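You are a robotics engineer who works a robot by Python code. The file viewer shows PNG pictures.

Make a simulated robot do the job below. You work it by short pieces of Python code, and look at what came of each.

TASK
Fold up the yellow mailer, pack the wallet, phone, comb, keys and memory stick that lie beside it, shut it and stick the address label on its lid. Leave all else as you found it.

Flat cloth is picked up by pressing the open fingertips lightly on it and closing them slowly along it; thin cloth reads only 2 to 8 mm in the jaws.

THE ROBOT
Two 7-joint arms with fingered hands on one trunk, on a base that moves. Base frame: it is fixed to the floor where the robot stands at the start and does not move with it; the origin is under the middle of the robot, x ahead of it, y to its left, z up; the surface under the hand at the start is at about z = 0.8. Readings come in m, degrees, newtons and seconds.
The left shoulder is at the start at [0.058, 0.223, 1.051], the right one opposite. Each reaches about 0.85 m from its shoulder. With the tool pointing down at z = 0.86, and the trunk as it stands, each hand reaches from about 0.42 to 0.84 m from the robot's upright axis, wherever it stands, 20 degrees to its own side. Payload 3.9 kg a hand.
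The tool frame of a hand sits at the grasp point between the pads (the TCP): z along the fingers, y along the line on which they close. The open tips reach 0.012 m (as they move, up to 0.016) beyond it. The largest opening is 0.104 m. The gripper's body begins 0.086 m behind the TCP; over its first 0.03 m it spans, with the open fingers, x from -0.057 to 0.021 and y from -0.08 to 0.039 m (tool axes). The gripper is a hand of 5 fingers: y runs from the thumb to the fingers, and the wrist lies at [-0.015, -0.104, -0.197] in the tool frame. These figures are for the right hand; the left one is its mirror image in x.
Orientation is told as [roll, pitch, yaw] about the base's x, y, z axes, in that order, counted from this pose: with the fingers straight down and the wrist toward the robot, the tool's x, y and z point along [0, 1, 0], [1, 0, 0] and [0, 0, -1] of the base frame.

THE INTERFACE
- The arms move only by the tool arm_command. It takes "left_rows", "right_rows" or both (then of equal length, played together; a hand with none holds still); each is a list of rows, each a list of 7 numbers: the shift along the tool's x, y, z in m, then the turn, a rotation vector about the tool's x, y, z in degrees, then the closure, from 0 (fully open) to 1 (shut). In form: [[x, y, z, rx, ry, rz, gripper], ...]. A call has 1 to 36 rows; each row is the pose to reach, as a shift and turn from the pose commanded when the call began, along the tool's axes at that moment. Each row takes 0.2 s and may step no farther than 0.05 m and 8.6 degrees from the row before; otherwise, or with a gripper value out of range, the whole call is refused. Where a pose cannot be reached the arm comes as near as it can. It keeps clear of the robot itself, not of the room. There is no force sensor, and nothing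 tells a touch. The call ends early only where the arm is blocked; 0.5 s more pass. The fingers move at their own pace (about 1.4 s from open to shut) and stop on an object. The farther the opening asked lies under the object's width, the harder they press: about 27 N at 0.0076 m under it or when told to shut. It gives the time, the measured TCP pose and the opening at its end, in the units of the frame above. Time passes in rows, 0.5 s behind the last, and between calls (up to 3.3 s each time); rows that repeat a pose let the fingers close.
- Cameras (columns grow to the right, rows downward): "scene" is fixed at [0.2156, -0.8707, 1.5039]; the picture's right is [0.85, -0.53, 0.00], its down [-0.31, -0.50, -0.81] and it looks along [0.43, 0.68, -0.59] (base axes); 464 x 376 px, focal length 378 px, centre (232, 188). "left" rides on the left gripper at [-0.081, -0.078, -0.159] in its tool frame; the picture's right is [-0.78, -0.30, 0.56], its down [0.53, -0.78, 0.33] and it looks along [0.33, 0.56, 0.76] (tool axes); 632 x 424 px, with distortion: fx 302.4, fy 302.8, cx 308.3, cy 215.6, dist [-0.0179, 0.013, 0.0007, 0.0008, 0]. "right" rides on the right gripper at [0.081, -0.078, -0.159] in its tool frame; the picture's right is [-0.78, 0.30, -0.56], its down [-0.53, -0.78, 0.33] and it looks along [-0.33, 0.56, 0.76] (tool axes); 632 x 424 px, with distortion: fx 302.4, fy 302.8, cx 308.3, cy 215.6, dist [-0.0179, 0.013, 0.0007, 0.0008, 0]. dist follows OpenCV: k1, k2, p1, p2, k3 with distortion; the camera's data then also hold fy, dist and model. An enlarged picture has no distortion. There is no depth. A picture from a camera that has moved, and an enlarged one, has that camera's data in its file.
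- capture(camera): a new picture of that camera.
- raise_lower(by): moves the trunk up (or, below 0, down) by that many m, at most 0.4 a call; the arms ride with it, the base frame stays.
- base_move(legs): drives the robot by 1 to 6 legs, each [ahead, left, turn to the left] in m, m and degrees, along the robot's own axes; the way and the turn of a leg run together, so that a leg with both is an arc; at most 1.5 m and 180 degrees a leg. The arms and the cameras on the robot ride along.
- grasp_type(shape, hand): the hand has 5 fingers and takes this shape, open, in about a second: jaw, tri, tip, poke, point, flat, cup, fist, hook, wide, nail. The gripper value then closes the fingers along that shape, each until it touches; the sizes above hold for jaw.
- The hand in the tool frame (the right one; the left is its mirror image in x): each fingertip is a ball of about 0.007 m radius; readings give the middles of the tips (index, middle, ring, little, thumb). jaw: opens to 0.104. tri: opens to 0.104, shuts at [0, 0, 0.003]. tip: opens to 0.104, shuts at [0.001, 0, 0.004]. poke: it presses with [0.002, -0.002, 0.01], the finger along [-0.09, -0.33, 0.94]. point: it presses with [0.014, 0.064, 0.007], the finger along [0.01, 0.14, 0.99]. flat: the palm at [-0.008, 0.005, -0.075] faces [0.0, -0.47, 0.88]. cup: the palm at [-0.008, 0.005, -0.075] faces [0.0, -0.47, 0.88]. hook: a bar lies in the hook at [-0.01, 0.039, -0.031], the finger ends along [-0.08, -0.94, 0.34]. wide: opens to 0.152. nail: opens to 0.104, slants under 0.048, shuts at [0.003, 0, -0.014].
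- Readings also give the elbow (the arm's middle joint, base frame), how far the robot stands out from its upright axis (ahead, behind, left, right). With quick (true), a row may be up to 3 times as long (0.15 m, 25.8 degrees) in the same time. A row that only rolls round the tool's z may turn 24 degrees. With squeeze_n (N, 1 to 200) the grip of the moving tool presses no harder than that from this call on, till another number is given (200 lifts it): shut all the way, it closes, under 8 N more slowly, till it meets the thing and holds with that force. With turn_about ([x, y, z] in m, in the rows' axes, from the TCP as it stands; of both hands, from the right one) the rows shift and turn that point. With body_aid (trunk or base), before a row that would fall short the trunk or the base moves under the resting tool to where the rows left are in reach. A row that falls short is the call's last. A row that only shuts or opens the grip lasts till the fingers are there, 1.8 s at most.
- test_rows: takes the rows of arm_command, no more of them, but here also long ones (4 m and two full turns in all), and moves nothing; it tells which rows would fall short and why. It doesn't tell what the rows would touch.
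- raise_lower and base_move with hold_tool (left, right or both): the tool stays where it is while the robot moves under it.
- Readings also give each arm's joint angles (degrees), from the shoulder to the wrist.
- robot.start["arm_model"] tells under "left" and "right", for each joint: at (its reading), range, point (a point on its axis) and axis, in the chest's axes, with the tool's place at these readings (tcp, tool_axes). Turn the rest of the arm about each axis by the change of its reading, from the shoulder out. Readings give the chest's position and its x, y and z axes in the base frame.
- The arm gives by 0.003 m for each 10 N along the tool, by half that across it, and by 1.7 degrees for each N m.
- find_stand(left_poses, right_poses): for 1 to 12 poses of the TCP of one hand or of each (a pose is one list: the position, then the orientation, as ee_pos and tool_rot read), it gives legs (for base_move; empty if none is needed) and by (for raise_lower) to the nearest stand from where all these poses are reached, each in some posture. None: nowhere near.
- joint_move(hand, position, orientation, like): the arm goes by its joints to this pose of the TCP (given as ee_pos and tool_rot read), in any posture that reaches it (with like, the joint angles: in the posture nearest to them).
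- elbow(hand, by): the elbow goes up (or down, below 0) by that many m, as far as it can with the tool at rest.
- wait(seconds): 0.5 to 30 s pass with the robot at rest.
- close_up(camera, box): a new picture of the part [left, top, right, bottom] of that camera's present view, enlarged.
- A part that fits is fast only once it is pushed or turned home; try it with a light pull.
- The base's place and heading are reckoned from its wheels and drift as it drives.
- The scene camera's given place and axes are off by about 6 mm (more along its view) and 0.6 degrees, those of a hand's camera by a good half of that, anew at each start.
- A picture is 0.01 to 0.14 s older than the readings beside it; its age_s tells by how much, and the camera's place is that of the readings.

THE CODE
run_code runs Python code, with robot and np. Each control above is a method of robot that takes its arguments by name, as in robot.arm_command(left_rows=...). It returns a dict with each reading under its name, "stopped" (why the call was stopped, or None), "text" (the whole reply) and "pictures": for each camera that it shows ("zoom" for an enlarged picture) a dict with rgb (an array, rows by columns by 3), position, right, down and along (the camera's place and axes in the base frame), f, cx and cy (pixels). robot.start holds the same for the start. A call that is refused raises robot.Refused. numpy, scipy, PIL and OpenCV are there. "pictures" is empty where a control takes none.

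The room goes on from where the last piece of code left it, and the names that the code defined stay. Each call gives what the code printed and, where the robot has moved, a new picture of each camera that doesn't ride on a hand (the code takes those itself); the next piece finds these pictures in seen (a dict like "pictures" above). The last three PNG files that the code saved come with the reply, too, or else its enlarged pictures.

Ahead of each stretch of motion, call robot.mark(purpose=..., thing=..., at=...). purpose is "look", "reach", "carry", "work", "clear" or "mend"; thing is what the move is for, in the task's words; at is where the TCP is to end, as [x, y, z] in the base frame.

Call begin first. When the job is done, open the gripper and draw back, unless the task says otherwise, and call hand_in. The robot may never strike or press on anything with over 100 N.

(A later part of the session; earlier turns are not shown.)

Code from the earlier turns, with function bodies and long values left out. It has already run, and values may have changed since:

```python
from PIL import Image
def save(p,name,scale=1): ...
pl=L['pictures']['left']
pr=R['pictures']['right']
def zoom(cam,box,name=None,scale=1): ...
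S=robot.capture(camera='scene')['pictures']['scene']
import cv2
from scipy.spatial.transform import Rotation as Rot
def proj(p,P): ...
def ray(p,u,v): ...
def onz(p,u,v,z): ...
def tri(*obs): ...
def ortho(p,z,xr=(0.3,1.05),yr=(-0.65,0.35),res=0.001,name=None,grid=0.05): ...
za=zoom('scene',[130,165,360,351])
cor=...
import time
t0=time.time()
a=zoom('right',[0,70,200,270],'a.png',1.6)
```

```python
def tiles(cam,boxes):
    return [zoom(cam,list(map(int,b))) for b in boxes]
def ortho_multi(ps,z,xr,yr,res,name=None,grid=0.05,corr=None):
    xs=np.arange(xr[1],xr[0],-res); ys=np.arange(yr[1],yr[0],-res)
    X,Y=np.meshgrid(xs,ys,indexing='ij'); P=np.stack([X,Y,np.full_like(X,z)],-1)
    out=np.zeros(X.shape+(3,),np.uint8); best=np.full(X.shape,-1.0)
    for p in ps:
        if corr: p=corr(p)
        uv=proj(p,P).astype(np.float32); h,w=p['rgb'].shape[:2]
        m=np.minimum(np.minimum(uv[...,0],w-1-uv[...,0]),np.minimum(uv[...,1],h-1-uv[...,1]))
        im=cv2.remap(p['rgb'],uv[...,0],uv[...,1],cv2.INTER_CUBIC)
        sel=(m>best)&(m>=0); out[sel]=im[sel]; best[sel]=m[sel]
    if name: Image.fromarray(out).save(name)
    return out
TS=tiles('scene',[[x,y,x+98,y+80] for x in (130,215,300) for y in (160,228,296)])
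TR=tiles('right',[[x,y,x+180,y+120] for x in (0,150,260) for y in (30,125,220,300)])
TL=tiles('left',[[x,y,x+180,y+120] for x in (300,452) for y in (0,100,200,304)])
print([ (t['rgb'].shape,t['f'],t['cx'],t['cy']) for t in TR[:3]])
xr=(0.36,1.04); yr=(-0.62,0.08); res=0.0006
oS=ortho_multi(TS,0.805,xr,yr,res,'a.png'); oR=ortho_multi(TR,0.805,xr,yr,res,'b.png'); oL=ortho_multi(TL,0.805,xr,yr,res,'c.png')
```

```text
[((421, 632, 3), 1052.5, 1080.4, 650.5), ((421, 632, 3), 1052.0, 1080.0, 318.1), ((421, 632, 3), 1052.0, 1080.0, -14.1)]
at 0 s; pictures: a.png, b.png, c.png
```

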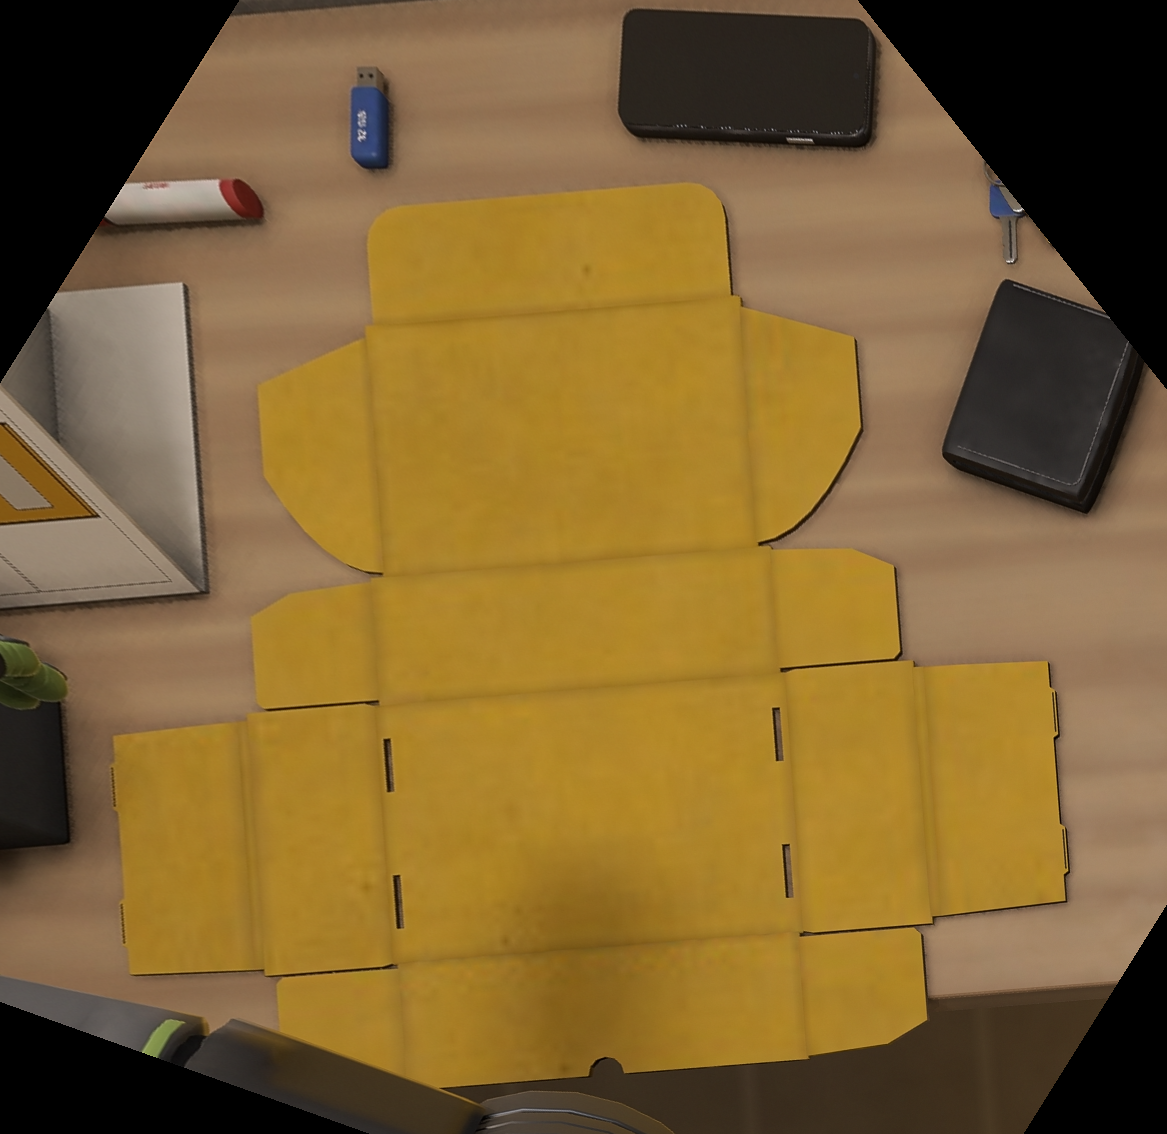

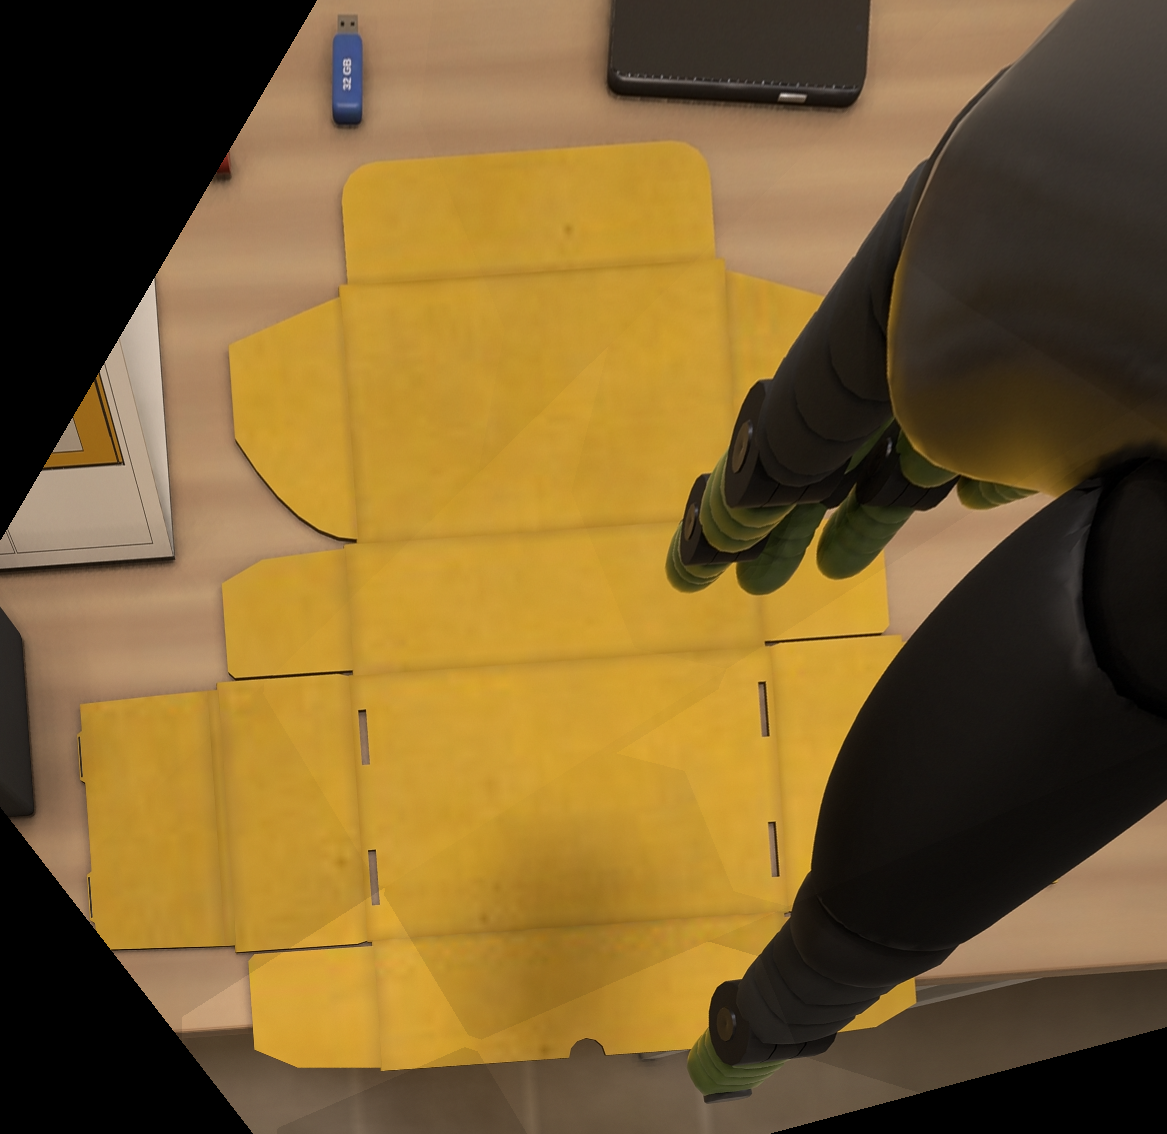

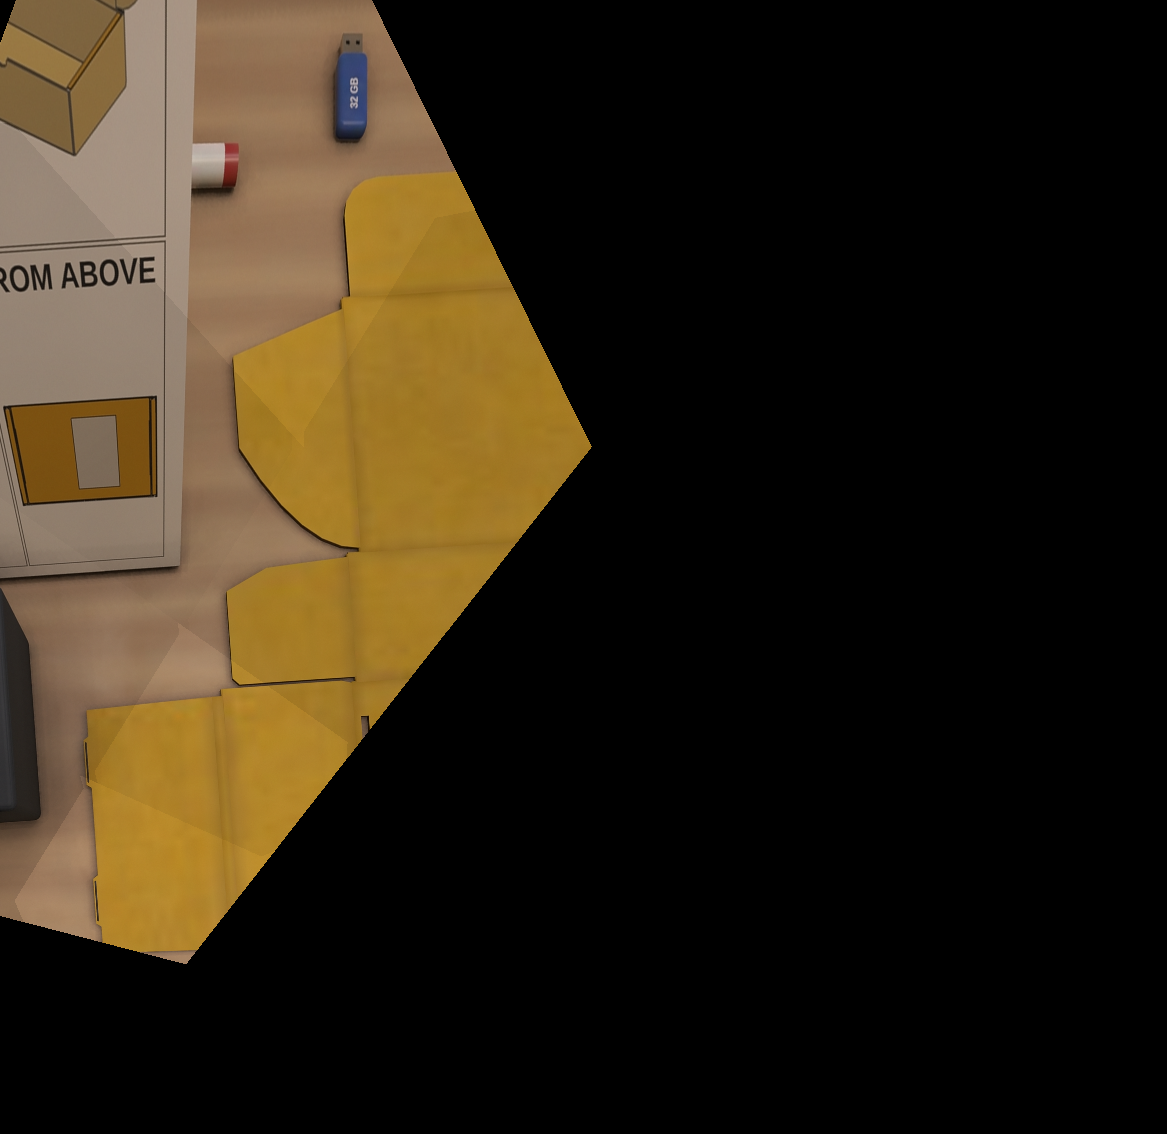

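```python
from scipy.optimize import least_squares
R0=np.array([[0,1,0],[1,0,0],[0,0,-1]],float).T
def toolR(rpy): return Rot.from_euler('xyz',rpy,degrees=True).as_matrix()@R0
def rpy_of(Rm): return Rot.from_matrix(Rm@R0.T).as_euler('xyz',degrees=True)
def o2w(c,r,z=0.805): return np.array([1.04-r*0.0006,0.08-c*0.0006,z])
pts={1:{'s':(114,736),'r':(80,704),'l':(87,710)},2:{'s':(247,713),'r':(217,683),'l':(221,689)},3:{'s':(251,617),'r':(222,583),'l':(227,592)},
4:{'s':(258,385),'r':(229,346),'l':(233,357)},5:{'s':(366,326),'r':(340,286),'l':(342,297)},6:{'s':(740,296),'r':(724,260)},7:{'s':(383,739),'r':(358,710),'l':(361,716)},
8:{'s':(403,928),'r':(380,904)},9:{'s':(772,708),'r':(758,682)},10:{'s':(793,897),'r':(779,876)},11:{'s':(265,975),'r':(236,951)},12:{'s':(589,1076),'r':(570,1057)},13:{'s':(586,270),'r':(568,230)},14:{'s':(888,1043),'r':(876,1026)}}
cams={'s':S,'r':pr,'l':pl}
def camM(p): return np.array([p['right'],p['down'],p['along']],float).T
def corrcam(p,c):
    M=camM(p); q=dict(p); q['position']=np.array(p['position'])+M@c[:3]
    M2=M@Rot.from_rotvec(c[3:6]).as_matrix(); q['right'],q['down'],q['along']=M2.T
    return q
obs=[(k,c,proj(cams[c],o2w(*uv))) for k,d in pts.items() for c,uv in d.items()]
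keys=list(pts)
def resid(x,freez=False):
    cc={'s':x[0:6],'r':x[6:12],'l':x[12:18]}; z=x[18]; XY=x[19:].reshape(-1,3)
    r=[]
    for k,c,uv in obs:
        X=XY[keys.index(k)]
        r+=list((proj(corrcam(cams[c],cc[c]),[X[0],X[1],z+X[2]])-uv)/(0.25 if c=='s' else 0.35))
    r+=list(x[0:3]/np.array([0.004,0.004,0.008]))+list(x[3:6]/np.radians(0.45))
    for o in (6,12): r+=list(x[o:o+3]/np.array([0.0025,0.0025,0.004]))+list(x[o+3:o+6]/np.radians(0.3))
    r+=list(XY[:,2]/(0.005 if freez else 0.0003))
    return np.array(r)
x0=np.r_[np.zeros(18),0.805,np.array([list(o2w(*pts[k]['r'])[:2])+[0] for k in keys]).ravel()]
for fz in (True,False):
    sol=least_squares(resid,x0,args=(fz,)); x=sol.x
    cov=np.linalg.inv(sol.jac.T@sol.jac)
    print('cost',sol.cost,'z',x[18],np.sqrt(cov[18,18])); print(x[:18].reshape(3,6)*[1000,1000,1000,57.3,57.3,57.3]); print(x[19:].reshape(-1,3).T)
CC={'scene':x[0:6].copy(),'right':x[6:12].copy(),'left':x[12:18].copy()}
st=robot.start
def tipsW(st,h): return np.array(st[h+'_ee_pos'])+np.array(st[h+'_fingertips'])@toolR(st[h+'_tool_rot']).T
def drawpts(p,P,name,scale=2,rad=0.007,c=None):
    im=cv2.resize(p['rgb'],None,fx=scale,fy=scale,interpolation=cv2.INTER_CUBIC)
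    for q,col in ((p,(255,0,0)),)+(((corrcam(p,c),(0,255,255)),) if c is not None else ()):
        for X in P:
            uv=(proj(q,X)+0.5)*scale-0.5; d=(np.array(X)-q['position'])@q['along']
            cv2.circle(im,tuple(int(round(v)) for v in uv),max(2,int(round(rad*q['f']/d*scale))),col,1)
    Image.fromarray(im).save(name)
a=zoom('scene',[125,95,215,195]); drawpts(a,np.r_[tipsW(st,'left'),tipsW(st,'right')],'a.png',2.2,c=CC['scene'])
b=zoom('right',[220,170,420,410]); drawpts(b,tipsW(st,'right'),'b.png',2,c=CC['right'])
c=zoom('left',[200,170,400,410]); drawpts(c,tipsW(st,'left'),'c.png',2,c=CC['left'])
```

```text
cost 3.0308305747529554 z 0.8050090888319693 0.004495170910095943
[[ 0.989  -2.7296  0.383   0.4897  0.2645  0.1214]
 [-0.7752  2.0298  2.8332 -0.0522 -0.0073 -0.0901]
 [-1.1575 -0.502  -1.0012  0.0025 -0.0268  0.0433]]
[[ 0.6145  0.6275  0.6856  0.8277  0.8638  0.8796  0.6109  0.4954  0.6276  0.5125  0.4678  0.4047  0.8956  0.4234]
 [ 0.0286 -0.0525 -0.0559 -0.0597 -0.1255 -0.3544 -0.1366 -0.1498 -0.3744 -0.3871 -0.0641 -0.2628 -0.2611 -0.4448]
 [-0.0002 -0.0009  0.0004 -0.0004 -0.0006 -0.0008  0.0001  0.0008  0.0003  0.0003 -0.0004  0.0004  0.0004  0.0006]]
cost 4.576212093980953 z 0.8058415195408347 0.003921574769432887
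[[ 1.1754 -2.2737  0.7832  0.5509  0.254   0.1   ]
 [-0.8691  1.947   2.7621 -0.0081  0.0291 -0.0593]
 [-1.2196 -0.5377 -1.4178  0.0544 -0.0528  0.0257]]
[[ 0.6146  0.6273  0.6858  0.8274  0.8633  0.8791  0.611   0.4958  0.6278  0.5128  0.4679  0.4051  0.8959  0.4238]
 [ 0.0284 -0.0526 -0.056  -0.0598 -0.1255 -0.3542 -0.1366 -0.1496 -0.3741 -0.3868 -0.0642 -0.2626 -0.2608 -0.4445]
 [ 0.     -0.0001  0.0001 -0.     -0.     -0.0001  0.      0.0001  0.     -0.     -0.     -0.      0.      0.    ]]
at 0 s; pictures: a.png, b.png, c.png
```

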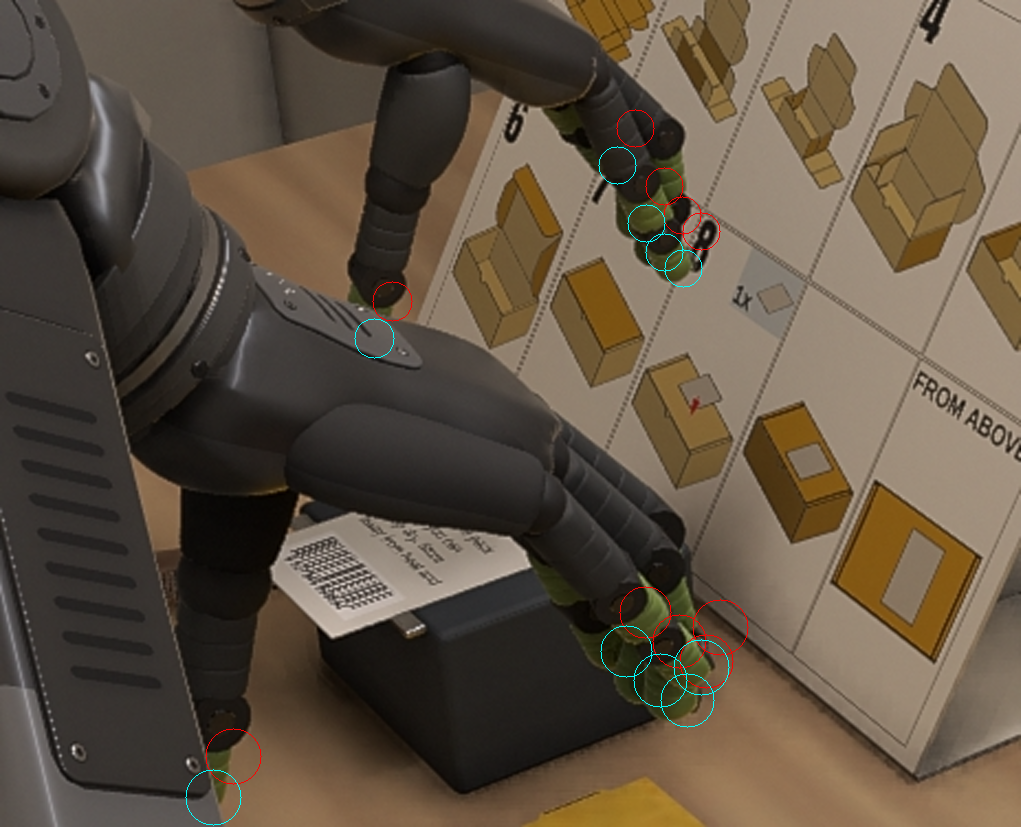

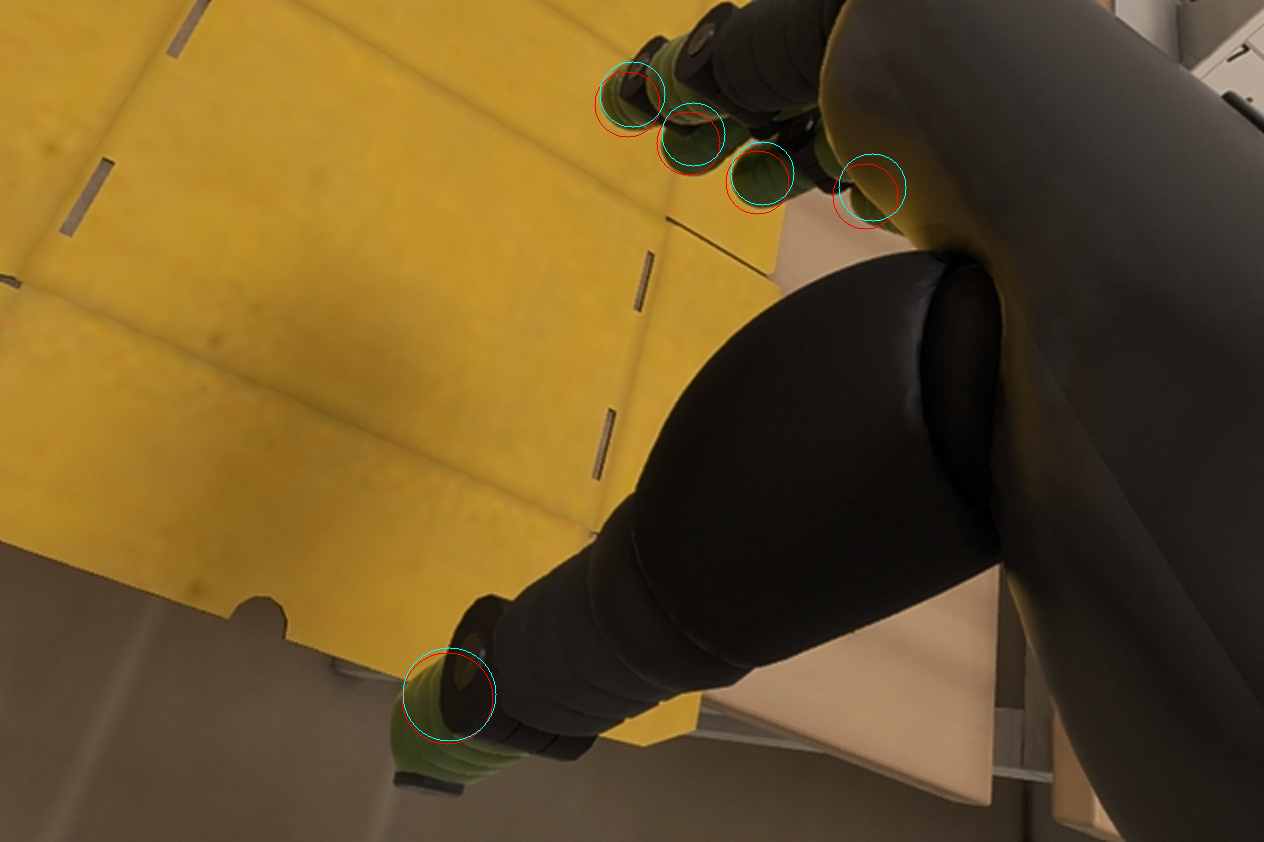

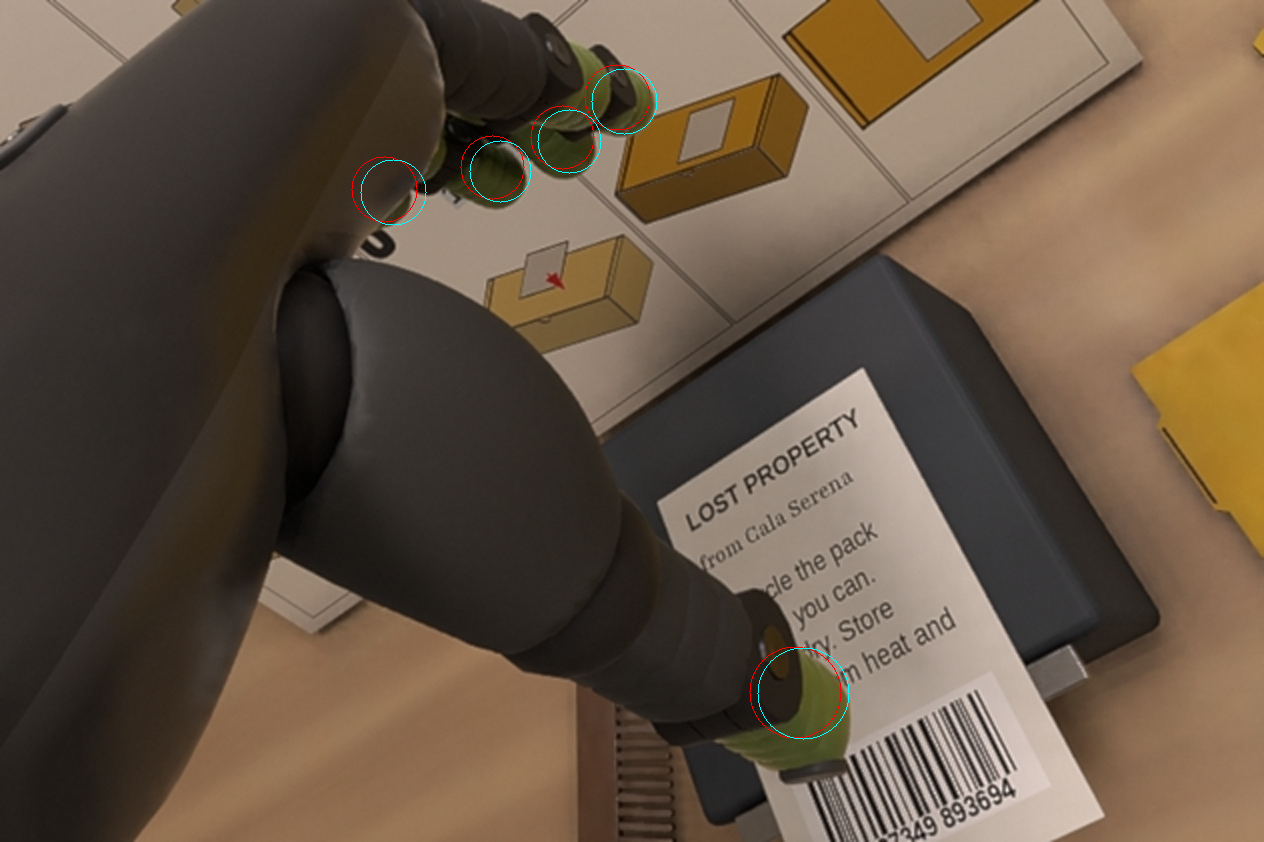

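```python
def C(p,cam): return corrcam(p,CC[cam])
def ortho_f(ps,org,yaw,z,ur,vr,res,name=None,grid=0.05):
    us=np.arange(ur[1],ur[0],-res); vs=np.arange(vr[1],vr[0],-res)
    U,V=np.meshgrid(us,vs,indexing='ij'); c,s=np.cos(np.radians(yaw)),np.sin(np.radians(yaw))
    P=np.stack([org[0]+c*U-s*V,org[1]+s*U+c*V,np.full_like(U,z)],-1)
    out=np.zeros(U.shape+(3,),np.uint8); best=np.full(U.shape,-1.0)
    for p in ps:
        uv=proj(p,P).astype(np.float32); h,w=p['rgb'].shape[:2]
        m=np.minimum(np.minimum(uv[...,0],w-1-uv[...,0]),np.minimum(uv[...,1],h-1-uv[...,1]))
        im=cv2.remap(p['rgb'],uv[...,0],uv[...,1],cv2.INTER_CUBIC)
        sel=(m>best)&(m>=0); out[sel]=im[sel]; best[sel]=m[sel]
    im=out
    if grid:
        ov=im.copy()
        gu=np.arange(np.ceil(ur[0]/grid)*grid,ur[1],grid); gv=np.arange(np.ceil(vr[0]/grid)*grid,vr[1],grid)
        for x in gu: r=int(round((ur[1]-x)/res)); cv2.line(ov,(0,r),(im.shape[1],r),(0,255,255),1)
        for y in gv: c_=int(round((vr[1]-y)/res)); cv2.line(ov,(c_,0),(c_,im.shape[0]),(0,255,255),1)
        im=cv2.addWeighted(im,0.75,ov,0.25,0)
        for x in gu: r=int(round((ur[1]-x)/res)); cv2.putText(im,'%.2f'%x,(2,r-2),0,0.4,(255,255,255),1)
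        for y in gv: c_=int(round((vr[1]-y)/res)); cv2.putText(im,'%.2f'%y,(c_+1,12),0,0.36,(255,255,255),1)
    if name: Image.fromarray(im).save(name)
    return im
org=np.array([0.562,-0.2618]); yaw=4.0
ortho_f([C(p,'right') for p in TR],org,yaw,0.8058,(-0.18,0.42),(-0.32,0.32),0.0005,'a.png');
ortho_f([C(p,'scene') for p in TS],org,yaw,0.8058,(-0.18,0.42),(-0.32,0.32),0.0005,'b.png');
```

```text
at 0 s; pictures: a.png, b.png
```

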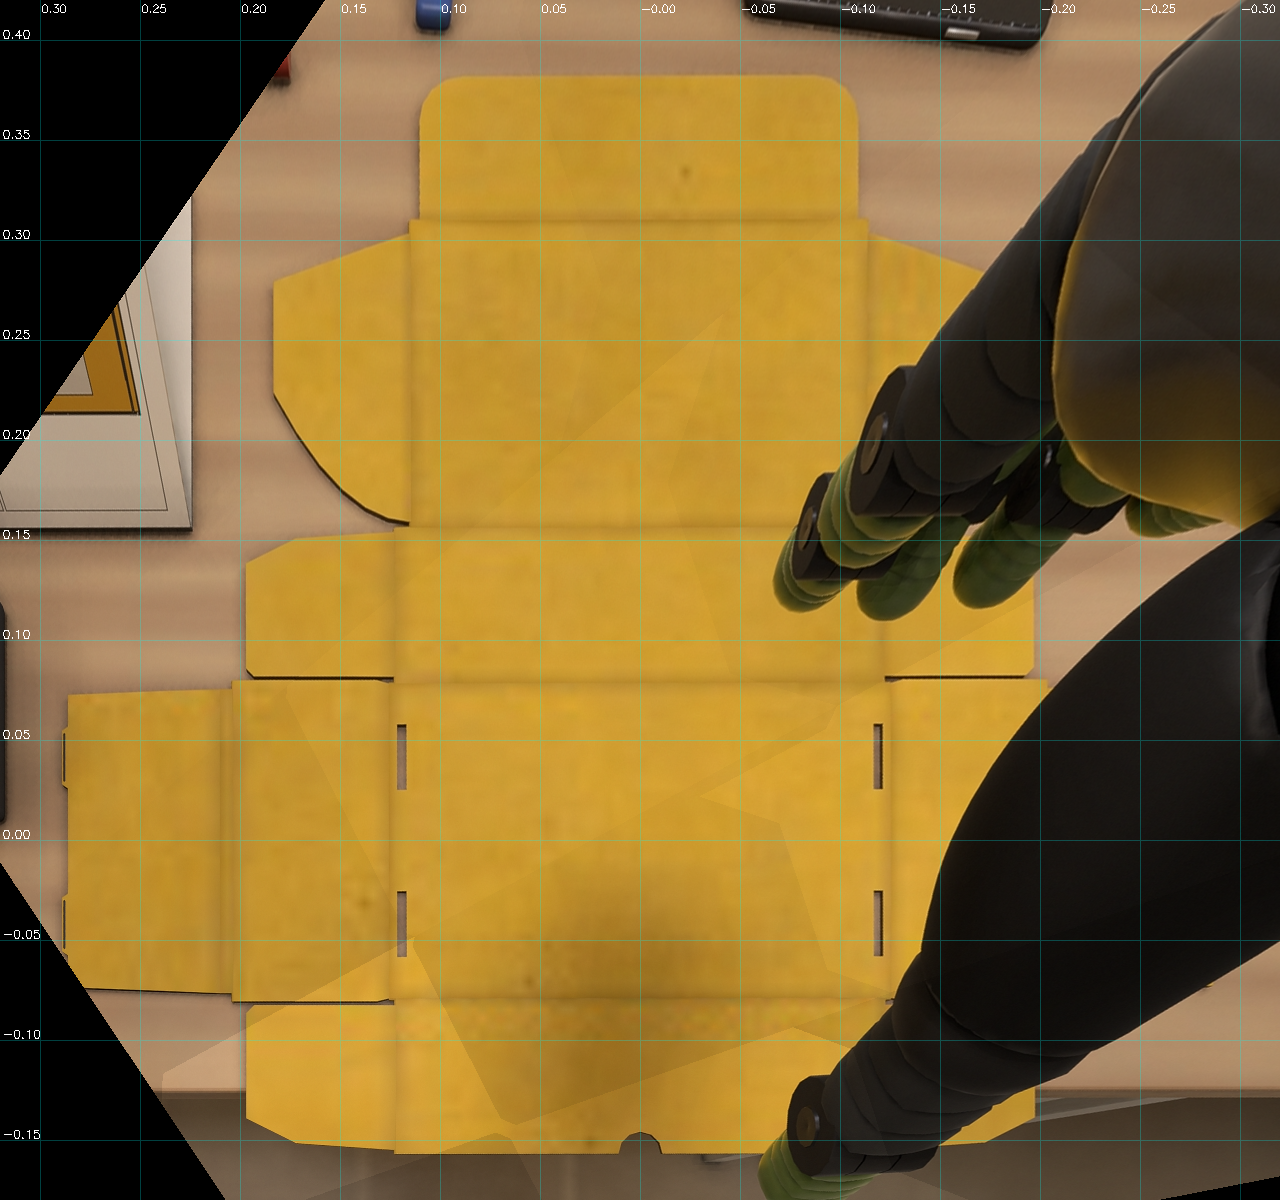

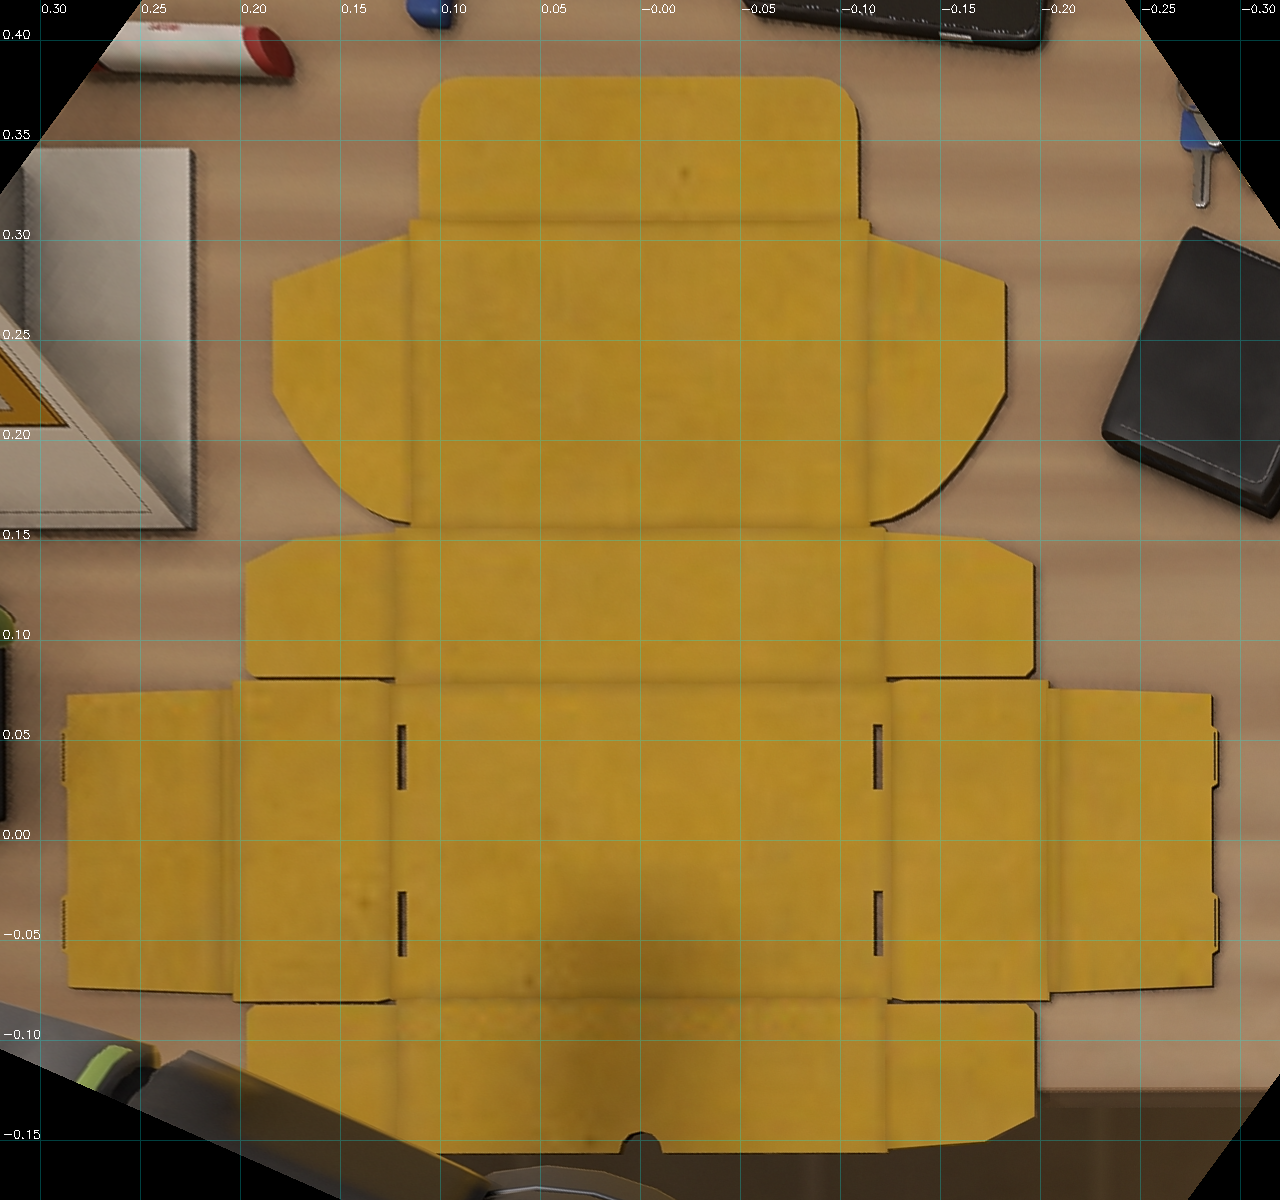

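```python
a=zoom('scene',[0,190,230,376],'a.png',2)
b=zoom('scene',[260,220,464,376],'b.png',2)
c=zoom('right',[0,200,480,424],'c.png',1.8)
```

```text
at 0 s; pictures: a.png, b.png, c.png
```

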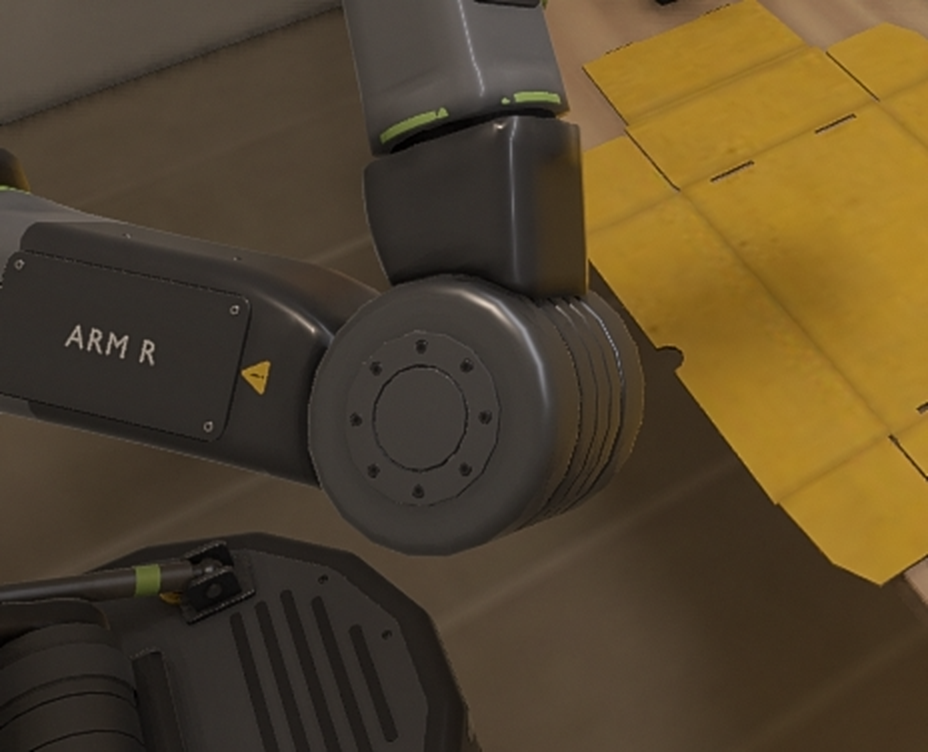

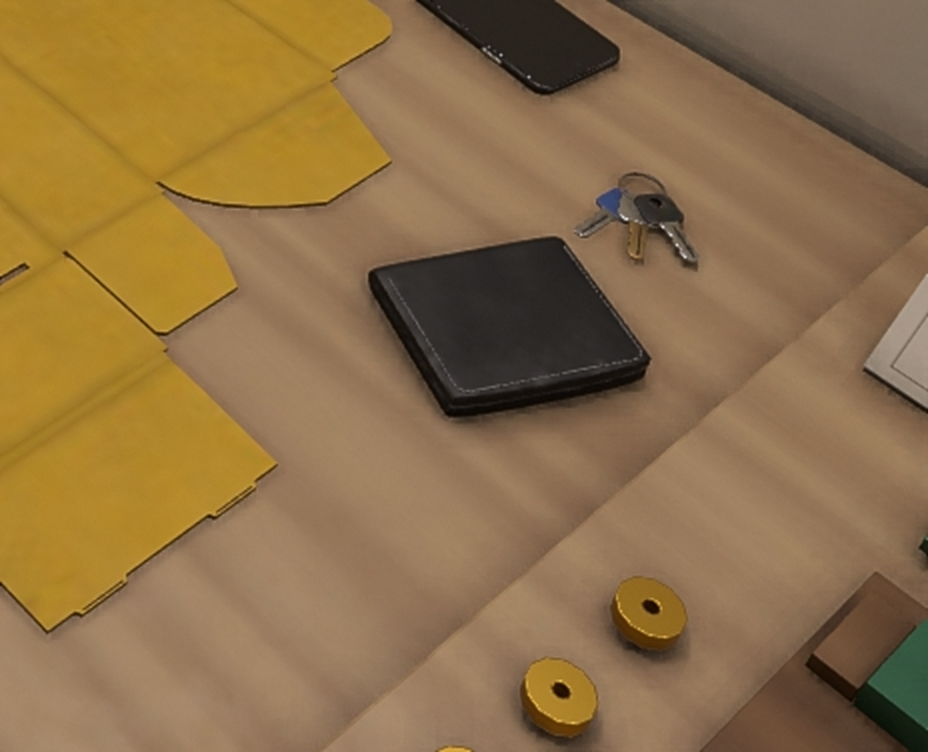

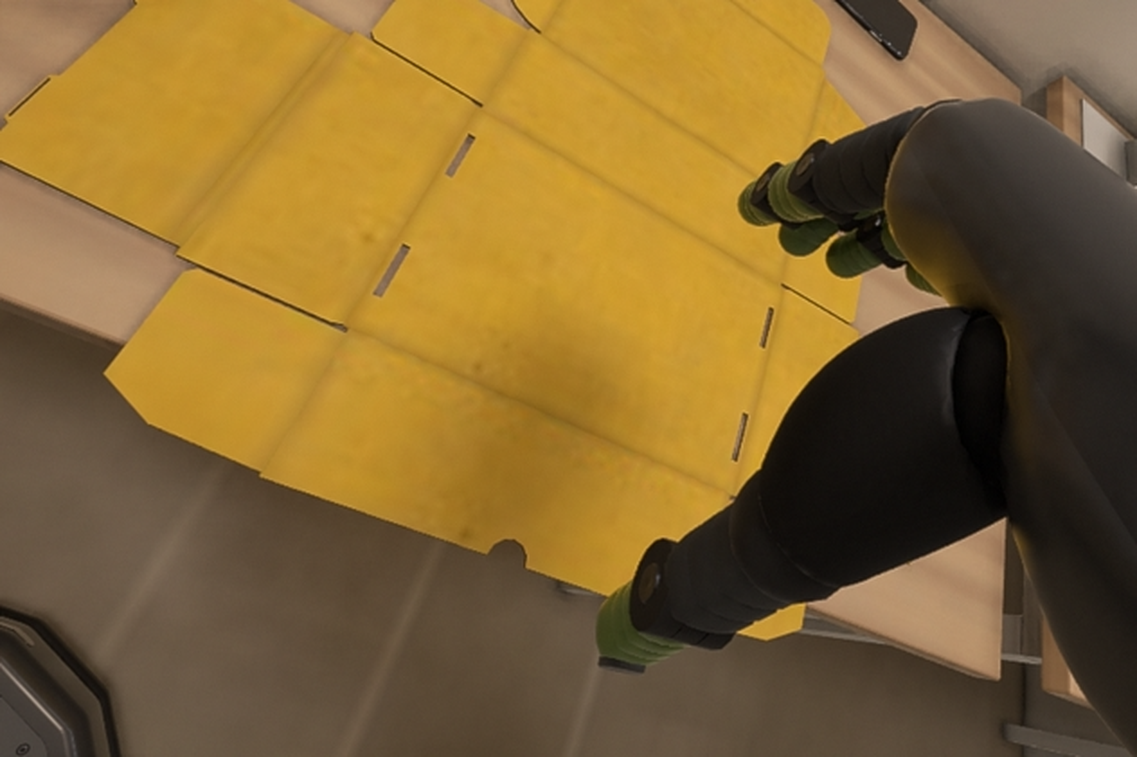

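```python
cc_=C(c,'right'); ca=C(a,'scene')
for z in (0.1,0.2,0.3): print('base corner',z,onz(cc_,105/1.8,690/1.8,z),onz(cc_,40/1.8,615/1.8,z),'|',onz(ca,360/2,555/2,z),onz(ca,440/2,635/2,z),onz(ca,260/2,535/2,z))
print('foot tip',onz(cc_,560/1.8,587/1.8,0.03),'other foot',onz(cc_,1005/1.8,730/1.8,0.03),'table corner',onz(cc_,1000/1.8,678/1.8,0.803))
print('frame',[onz(cc_,860/1.8,632/1.8,z) for z in (0.03,0.4,0.7)],[onz(cc_,1040/1.8,660/1.8,z) for z in (0.03,0.4,0.7)])
cb=C(b,'scene'); print('brass',onz(cb,650/2,610/2,0.81),onz(cb,560/2,695/2,0.81),'tab edge',onz(cb,330/2,750/2,0.804),onz(cb,920/2,235/2,0.804))
AM=robot.start['arm_model']
def fk(h,q,allp=False):
    m=AM[h]; Rm=np.eye(3); t=np.zeros(3); ps=[]
    for i in range(7):
        p=np.array(m['point'][i]); ax=np.array(m['axis'][i]); ax=ax/np.linalg.norm(ax)
        ps.append(Rm@p+t)
        Ri=Rot.from_rotvec(ax*np.radians(q[i]-m['at'][i])).as_matrix()
        t=t+Rm@(p-Ri@p); Rm=Rm@Ri
    P=Rm@np.array(m['tcp'])+t; T=Rm@np.array(m['tool_axes']).T
    return (P,T,np.array(ps)) if allp else (P,T)
def chest(s): return np.array(s['chest position']),np.array(s['chest axes']).T
def ik(h,P,T,q0,ch,w=0.0005):
    cp,cR=ch; Pc=cR.T@(np.array(P)-cp); Tc=cR.T@T; rg=np.array(AM[h]['range'])
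    def f(q):
        p,t=fk(h,q); return np.r_[(p-Pc)*10,Rot.from_matrix(t@Tc.T).as_rotvec(),w*np.radians(q-q0)*10]
    s=least_squares(f,np.clip(q0,rg[:,0]+1,rg[:,1]-1),bounds=(rg[:,0],rg[:,1]),x_scale=30)
    r=f(s.x); return s.x,np.linalg.norm(r[:3])/10,np.degrees(np.linalg.norm(r[3:6]))
cp,cR=chest(st)
for h in('left','right'):
    P,T,ps=fk(h,st[h+'_joint angles'],True); print(h,cp+cR@P,rpy_of(cR@T)); print(cp+ps@cR.T)
```

```text
base corner 0.1 [ 0.2178 -0.1419  0.1   ] [ 0.2604 -0.0466  0.1   ] | [0.2184 0.2566 0.1   ] [0.2611 0.1228 0.1   ] [0.1355 0.3371 0.1   ]
base corner 0.2 [ 0.231  -0.1428  0.2   ] [ 0.2697 -0.0561  0.2   ] | [0.2183 0.1764 0.2   ] [0.258  0.0522 0.2   ] [0.1413 0.2513 0.2   ]
base corner 0.3 [ 0.2441 -0.1437  0.3   ] [ 0.279  -0.0657  0.3   ] | [0.2183 0.0963 0.3   ] [ 0.2549 -0.0185  0.3   ] [0.1472 0.1654 0.3   ]
foot tip [ 0.4868 -0.6031  0.03  ] other foot [ 0.5773 -1.668   0.03  ] table corner [ 0.4677 -0.6618  0.803 ]
frame [array([ 0.6248, -1.2217,  0.03  ]), array([ 0.5425, -0.8853,  0.4   ]), array([ 0.4757, -0.6124,  0.7   ])] [array([ 0.7454, -1.7713,  0.03  ]), array([ 0.6251, -1.2619,  0.4   ]), array([ 0.5276, -0.8489,  0.7   ])]
brass [ 0.7383 -0.6874  0.81  ] [ 0.6732 -0.6925  0.81  ] tab edge [ 0.5773 -0.6561  0.804 ] [ 1.0583 -0.6194  0.804 ]
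left [0.6052 0.0801 0.9945] [0.0663 0.0055 0.1047]
[[0.0578 0.154  1.0509]
 [0.0578 0.2235 1.0509]
 [0.1498 0.2571 1.0432]
 [0.3711 0.3198 1.0357]
 [0.4251 0.2529 1.0843]
 [0.5007 0.0947 1.1917]
 [0.5338 0.0948 1.1478]]
right [ 0.4394 -0.2308  1.0528] [-0.0181  0.0025 -0.0643]
[[ 0.0577 -0.1531  1.0509]
 [ 0.0577 -0.2226  1.0509]
 [ 0.1201 -0.2984  1.0468]
 [ 0.2767 -0.4671  1.0516]
 [ 0.3067 -0.4021  1.1197]
 [ 0.3349 -0.2456  1.25  ]
 [ 0.3681 -0.2457  1.2061]]
at 0 s; pictures: none, as the robot has not moved
```

```python
ZT=0.8055
class Fr:
    def __init__(s,x,y,yaw,z=None): s.o=np.array([x,y,ZT if z is None else z]); s.yaw=yaw; s.R=Rot.from_euler('z',yaw,degrees=True).as_matrix()
    def w(s,p): return s.o+np.asarray(p,float)@s.R.T
    def b(s,P): return (np.asarray(P,float)-s.o)@s.R
    def T(s,rpy): return s.R@toolR(rpy)
    def pose(s,p,rpy,pt=(0,0,0)):
        T=s.T(rpy); return s.w(p)-T@np.array(pt,float),T
B0=Fr(0.562,-0.2618,4.0)
pu=-0.075
flat_idx=(0.012,0.103,-0.022)
KP=[('left','fw start',(-0.145,0.07,0),(0,-55,0),(0,0,0)),('left','fw mid',(-0.115,0.07,0.05),(0,-25,0),(0,0,0)),('left','fw end',(-0.055,0.07,0.055),(0,10,0),(0,0,0)),
('left','lift',(-0.079+pu,0.07,0.12),(0,-15,0),(0,0,0)),('left','hold',(-0.02+pu,0.07,0.01),(0,0,-70),(0,0,0)),
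('right','hold',(0.03,-0.08,0.01),(0,0,70),(0,0,0)),('right','scoop',(0.15+pu,-0.09,0.01),(0,-15,90),flat_idx),('right','scoop out',(0.15+pu,-0.22,0.01),(0,-15,90),flat_idx),('right','sweep end',(0.05+pu,-0.09,0.07),(0,-15,100),flat_idx),
('right','front ear',(-0.087+pu,-0.177,0.05),(0,-10,40),flat_idx),('right','side under',(-0.065+pu,-0.19,-0.015),(0,-55,0),(0,0,0)),('right','roll a',(pu,-0.14,0.14),(0,-30,90),(0,0,0)),('right','roll b',(pu,-0.10,0.07),(0,-32,90),(0,0,0)),('right','roll c',(pu,-0.12,0.03),(0,0,90),(0,0,0))]
def bestik(h,P,T,ch,seeds=None):
    best=None; rg=np.array(AM[h]['range'])
    sg=1 if h=='right' else -1
    seeds=seeds or [np.array(AM[h]['at']),np.array([50,40,-40,80,-60*sg,60*sg,-60*sg]),np.array([20,20,-10,90,-20*sg,30*sg,-20*sg])]
    for s in seeds:
        q,ep,er=ik(h,P,T,s,ch); m=np.min(np.minimum(q-rg[:,0],rg[:,1]-q))
        sc=-ep*1e4-er*10+m
        if best is None or sc>best[0]: best=(sc,q,ep,er,m)
    return best[1:]
for ur in (-0.56,-0.50):
  for dz in (0,):
    F=Fr(*B0.w((ur,0,0))[:2],4.0,0); ch=(F.w(cp+[0.0037,0,dz]),F.R@cR)
    print('stand',ur,dz)
    for h,n,p,rpy,pt in KP:
        P,T=B0.pose(p,rpy,pt); q,ep,er,m=bestik(h,P,T,ch); ps=fk(h,q,True)[2]
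        print('  ',h,n,'err %.3f %.1f margin %.0f'%(ep,er,m),np.round(q),'elbow',np.round(F.b(ch[0]+ch[1]@ps[3]),2),'wrist',np.round(F.b(ch[0]+ch[1]@ps[5]),2))
def p6(P,T): return [float(v) for v in list(P)+list(rpy_of(T))]
r=robot.find_stand(left_poses=[p6(*B0.pose(p,rpy,pt)) for h,n,p,rpy,pt in KP if h=='left'],right_poses=[p6(*B0.pose(p,rpy,pt)) for h,n,p,rpy,pt in KP if h=='right'])
print(r['text'])
```

```text
stand -0.56 0
   left fw start err 0.000 0.0 margin 11 [ 26.  32. -75. 133. -66. -82.  76.] elbow [0.15 0.38 0.77] wrist [0.19 0.08 0.83]
   left fw mid err 0.000 0.0 margin 4 [  70.   31.  -78.  140.    5. -109.   81.] elbow [0.32 0.37 0.91] wrist [0.27 0.08 0.99]
   left fw end err 0.000 0.0 margin 10 [  79.   26.  -61.  109.   50. -105.   66.] elbow [0.35 0.35 0.95] wrist [0.44 0.08 1.07]
   left lift err 0.000 0.0 margin 0 [  95.   29.  -76.  143.   45. -115.   97.] elbow [0.36 0.36 1.03] wrist [0.25 0.08 1.09]
   left hold err 0.000 0.0 margin 32 [ 64.  38. -52. 112.  74. -76.  -9.] elbow [0.29 0.41 0.91] wrist [0.44 0.17 1.01]
   right hold err 0.000 0.0 margin 20 [ 61.  12. -23.  80.  56. -95. -37.] elbow [ 0.32 -0.28  0.86] wrist [ 0.57 -0.18  1.01]
   right scoop err 0.000 0.0 margin 24 [ 82.  21. -60.  26. -66.  86.  87.] elbow [ 0.36 -0.33  0.97] wrist [ 0.66 -0.34  0.93]
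   right scoop out err 0.005 5.9 margin 5 [ 86.  25. -56.   7. -71.  94.  71.] elbow [ 0.36 -0.34  0.99] wrist [ 0.64 -0.46  0.94]
   right sweep end err 0.000 0.0 margin 32 [ 83.  40. -69.  64. -55.  83.  99.] elbow [ 0.32 -0.42  0.98] wrist [ 0.6  -0.33  0.99]
   right front ear err 0.002 2.4 margin 0 [ 11. 114. -33. 144.  42.  -7.  45.] elbow [ 0.07 -0.53  1.18] wrist [ 0.24 -0.36  0.99]
   right side under err 0.000 0.0 margin 7 [ 11.  55. -57. 137. 114.  68. -87.] elbow [ 0.08 -0.48  0.85] wrist [ 0.2  -0.2   0.82]
   right roll a err 0.000 0.0 margin 48 [ 86.  58. -69.  96. -39.  62. 116.] elbow [ 0.25 -0.49  1.01] wrist [ 0.5  -0.33  1.06]
   right roll b err 0.000 0.0 margin 47 [ 68.  51. -57.  97. -50.  59. 116.] elbow [ 0.25 -0.47  0.94] wrist [ 0.5  -0.29  0.99]
   right roll c err 0.000 0.0 margin 32 [ 76.  43. -61.  99. -81.  76. 140.] elbow [ 0.29 -0.44  0.96] wrist [ 0.5  -0.22  1.03]
stand -0.5 0
   left fw start err 0.000 0.0 margin 7 [ 19.  32. -82. 137. -77. -87.  74.] elbow [0.11 0.38 0.77] wrist [0.13 0.08 0.83]
   left fw mid err 0.006 6.4 margin 0 [ 110.   15. -113.  144.   38. -115.  130.] elbow [0.38 0.29 1.1 ] wrist [0.22 0.06 0.99]
   left fw end err 0.000 0.0 margin 4 [  77.   27.  -60.  121.   52. -111.   75.] elbow [0.34 0.36 0.94] wrist [0.38 0.08 1.07]
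   left lift err 0.007 8.5 margin 0 [ 113.   20.  -86.  144.   68. -115.  119.] elbow [0.37 0.32 1.13] wrist [0.22 0.06 1.11]
   left hold err 0.000 0.0 margin 19 [ 62.  42. -53. 125.  72. -75.  -0.] elbow [0.27 0.43 0.91] wrist [0.38 0.17 1.01]
   right hold err 0.000 0.0 margin 23 [ 56.  21. -31.  96.  64. -92. -25.] elbow [ 0.3  -0.33  0.85] wrist [ 0.51 -0.18  1.01]
   right scoop err 0.000 0.0 margin 41 [ 77.  39. -68.  60. -58.  74.  99.] elbow [ 0.31 -0.41  0.95] wrist [ 0.6  -0.34  0.93]
   right scoop out err 0.000 0.0 margin 24 [ 77.  41. -61.  41. -59.  91.  84.] elbow [ 0.3  -0.43  0.96] wrist [ 0.6  -0.47  0.93]
   right sweep end err 0.000 0.0 margin 39 [ 79.  50. -69.  83. -54.  76. 105.] elbow [ 0.27 -0.46  0.98] wrist [ 0.54 -0.33  0.99]
   right front ear err 0.009 11.6 margin 0 [ 19. 121. -51. 144.  26.  12.  54.] elbow [ 0.05 -0.51  1.21] wrist [ 0.21 -0.39  0.98]
   right side under err 0.000 0.0 margin 2 [  0.  57. -59. 142. 103.  72. -85.] elbow [ 0.04 -0.49  0.86] wrist [ 0.14 -0.2   0.82]
   right roll a err 0.000 0.0 margin 34 [ 67.  62. -46. 110. -49.  63. 127.] elbow [ 0.21 -0.5   0.97] wrist [ 0.44 -0.33  1.06]
   right roll b err 0.000 0.0 margin 33 [ 61.  58. -53. 111. -52.  54. 120.] elbow [ 0.22 -0.49  0.94] wrist [ 0.44 -0.29  0.99]
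   right roll c err 0.000 0.0 margin 24 [ 70.  49. -56. 114. -84.  76. 148.] elbow [ 0.27 -0.46  0.95] wrist [ 0.44 -0.22  1.03]
legs: [[0.15, -0.375, 0.0], [0.0, 0.0, 30.0]]
by: 0.2
at 0 s; pictures: scene
```

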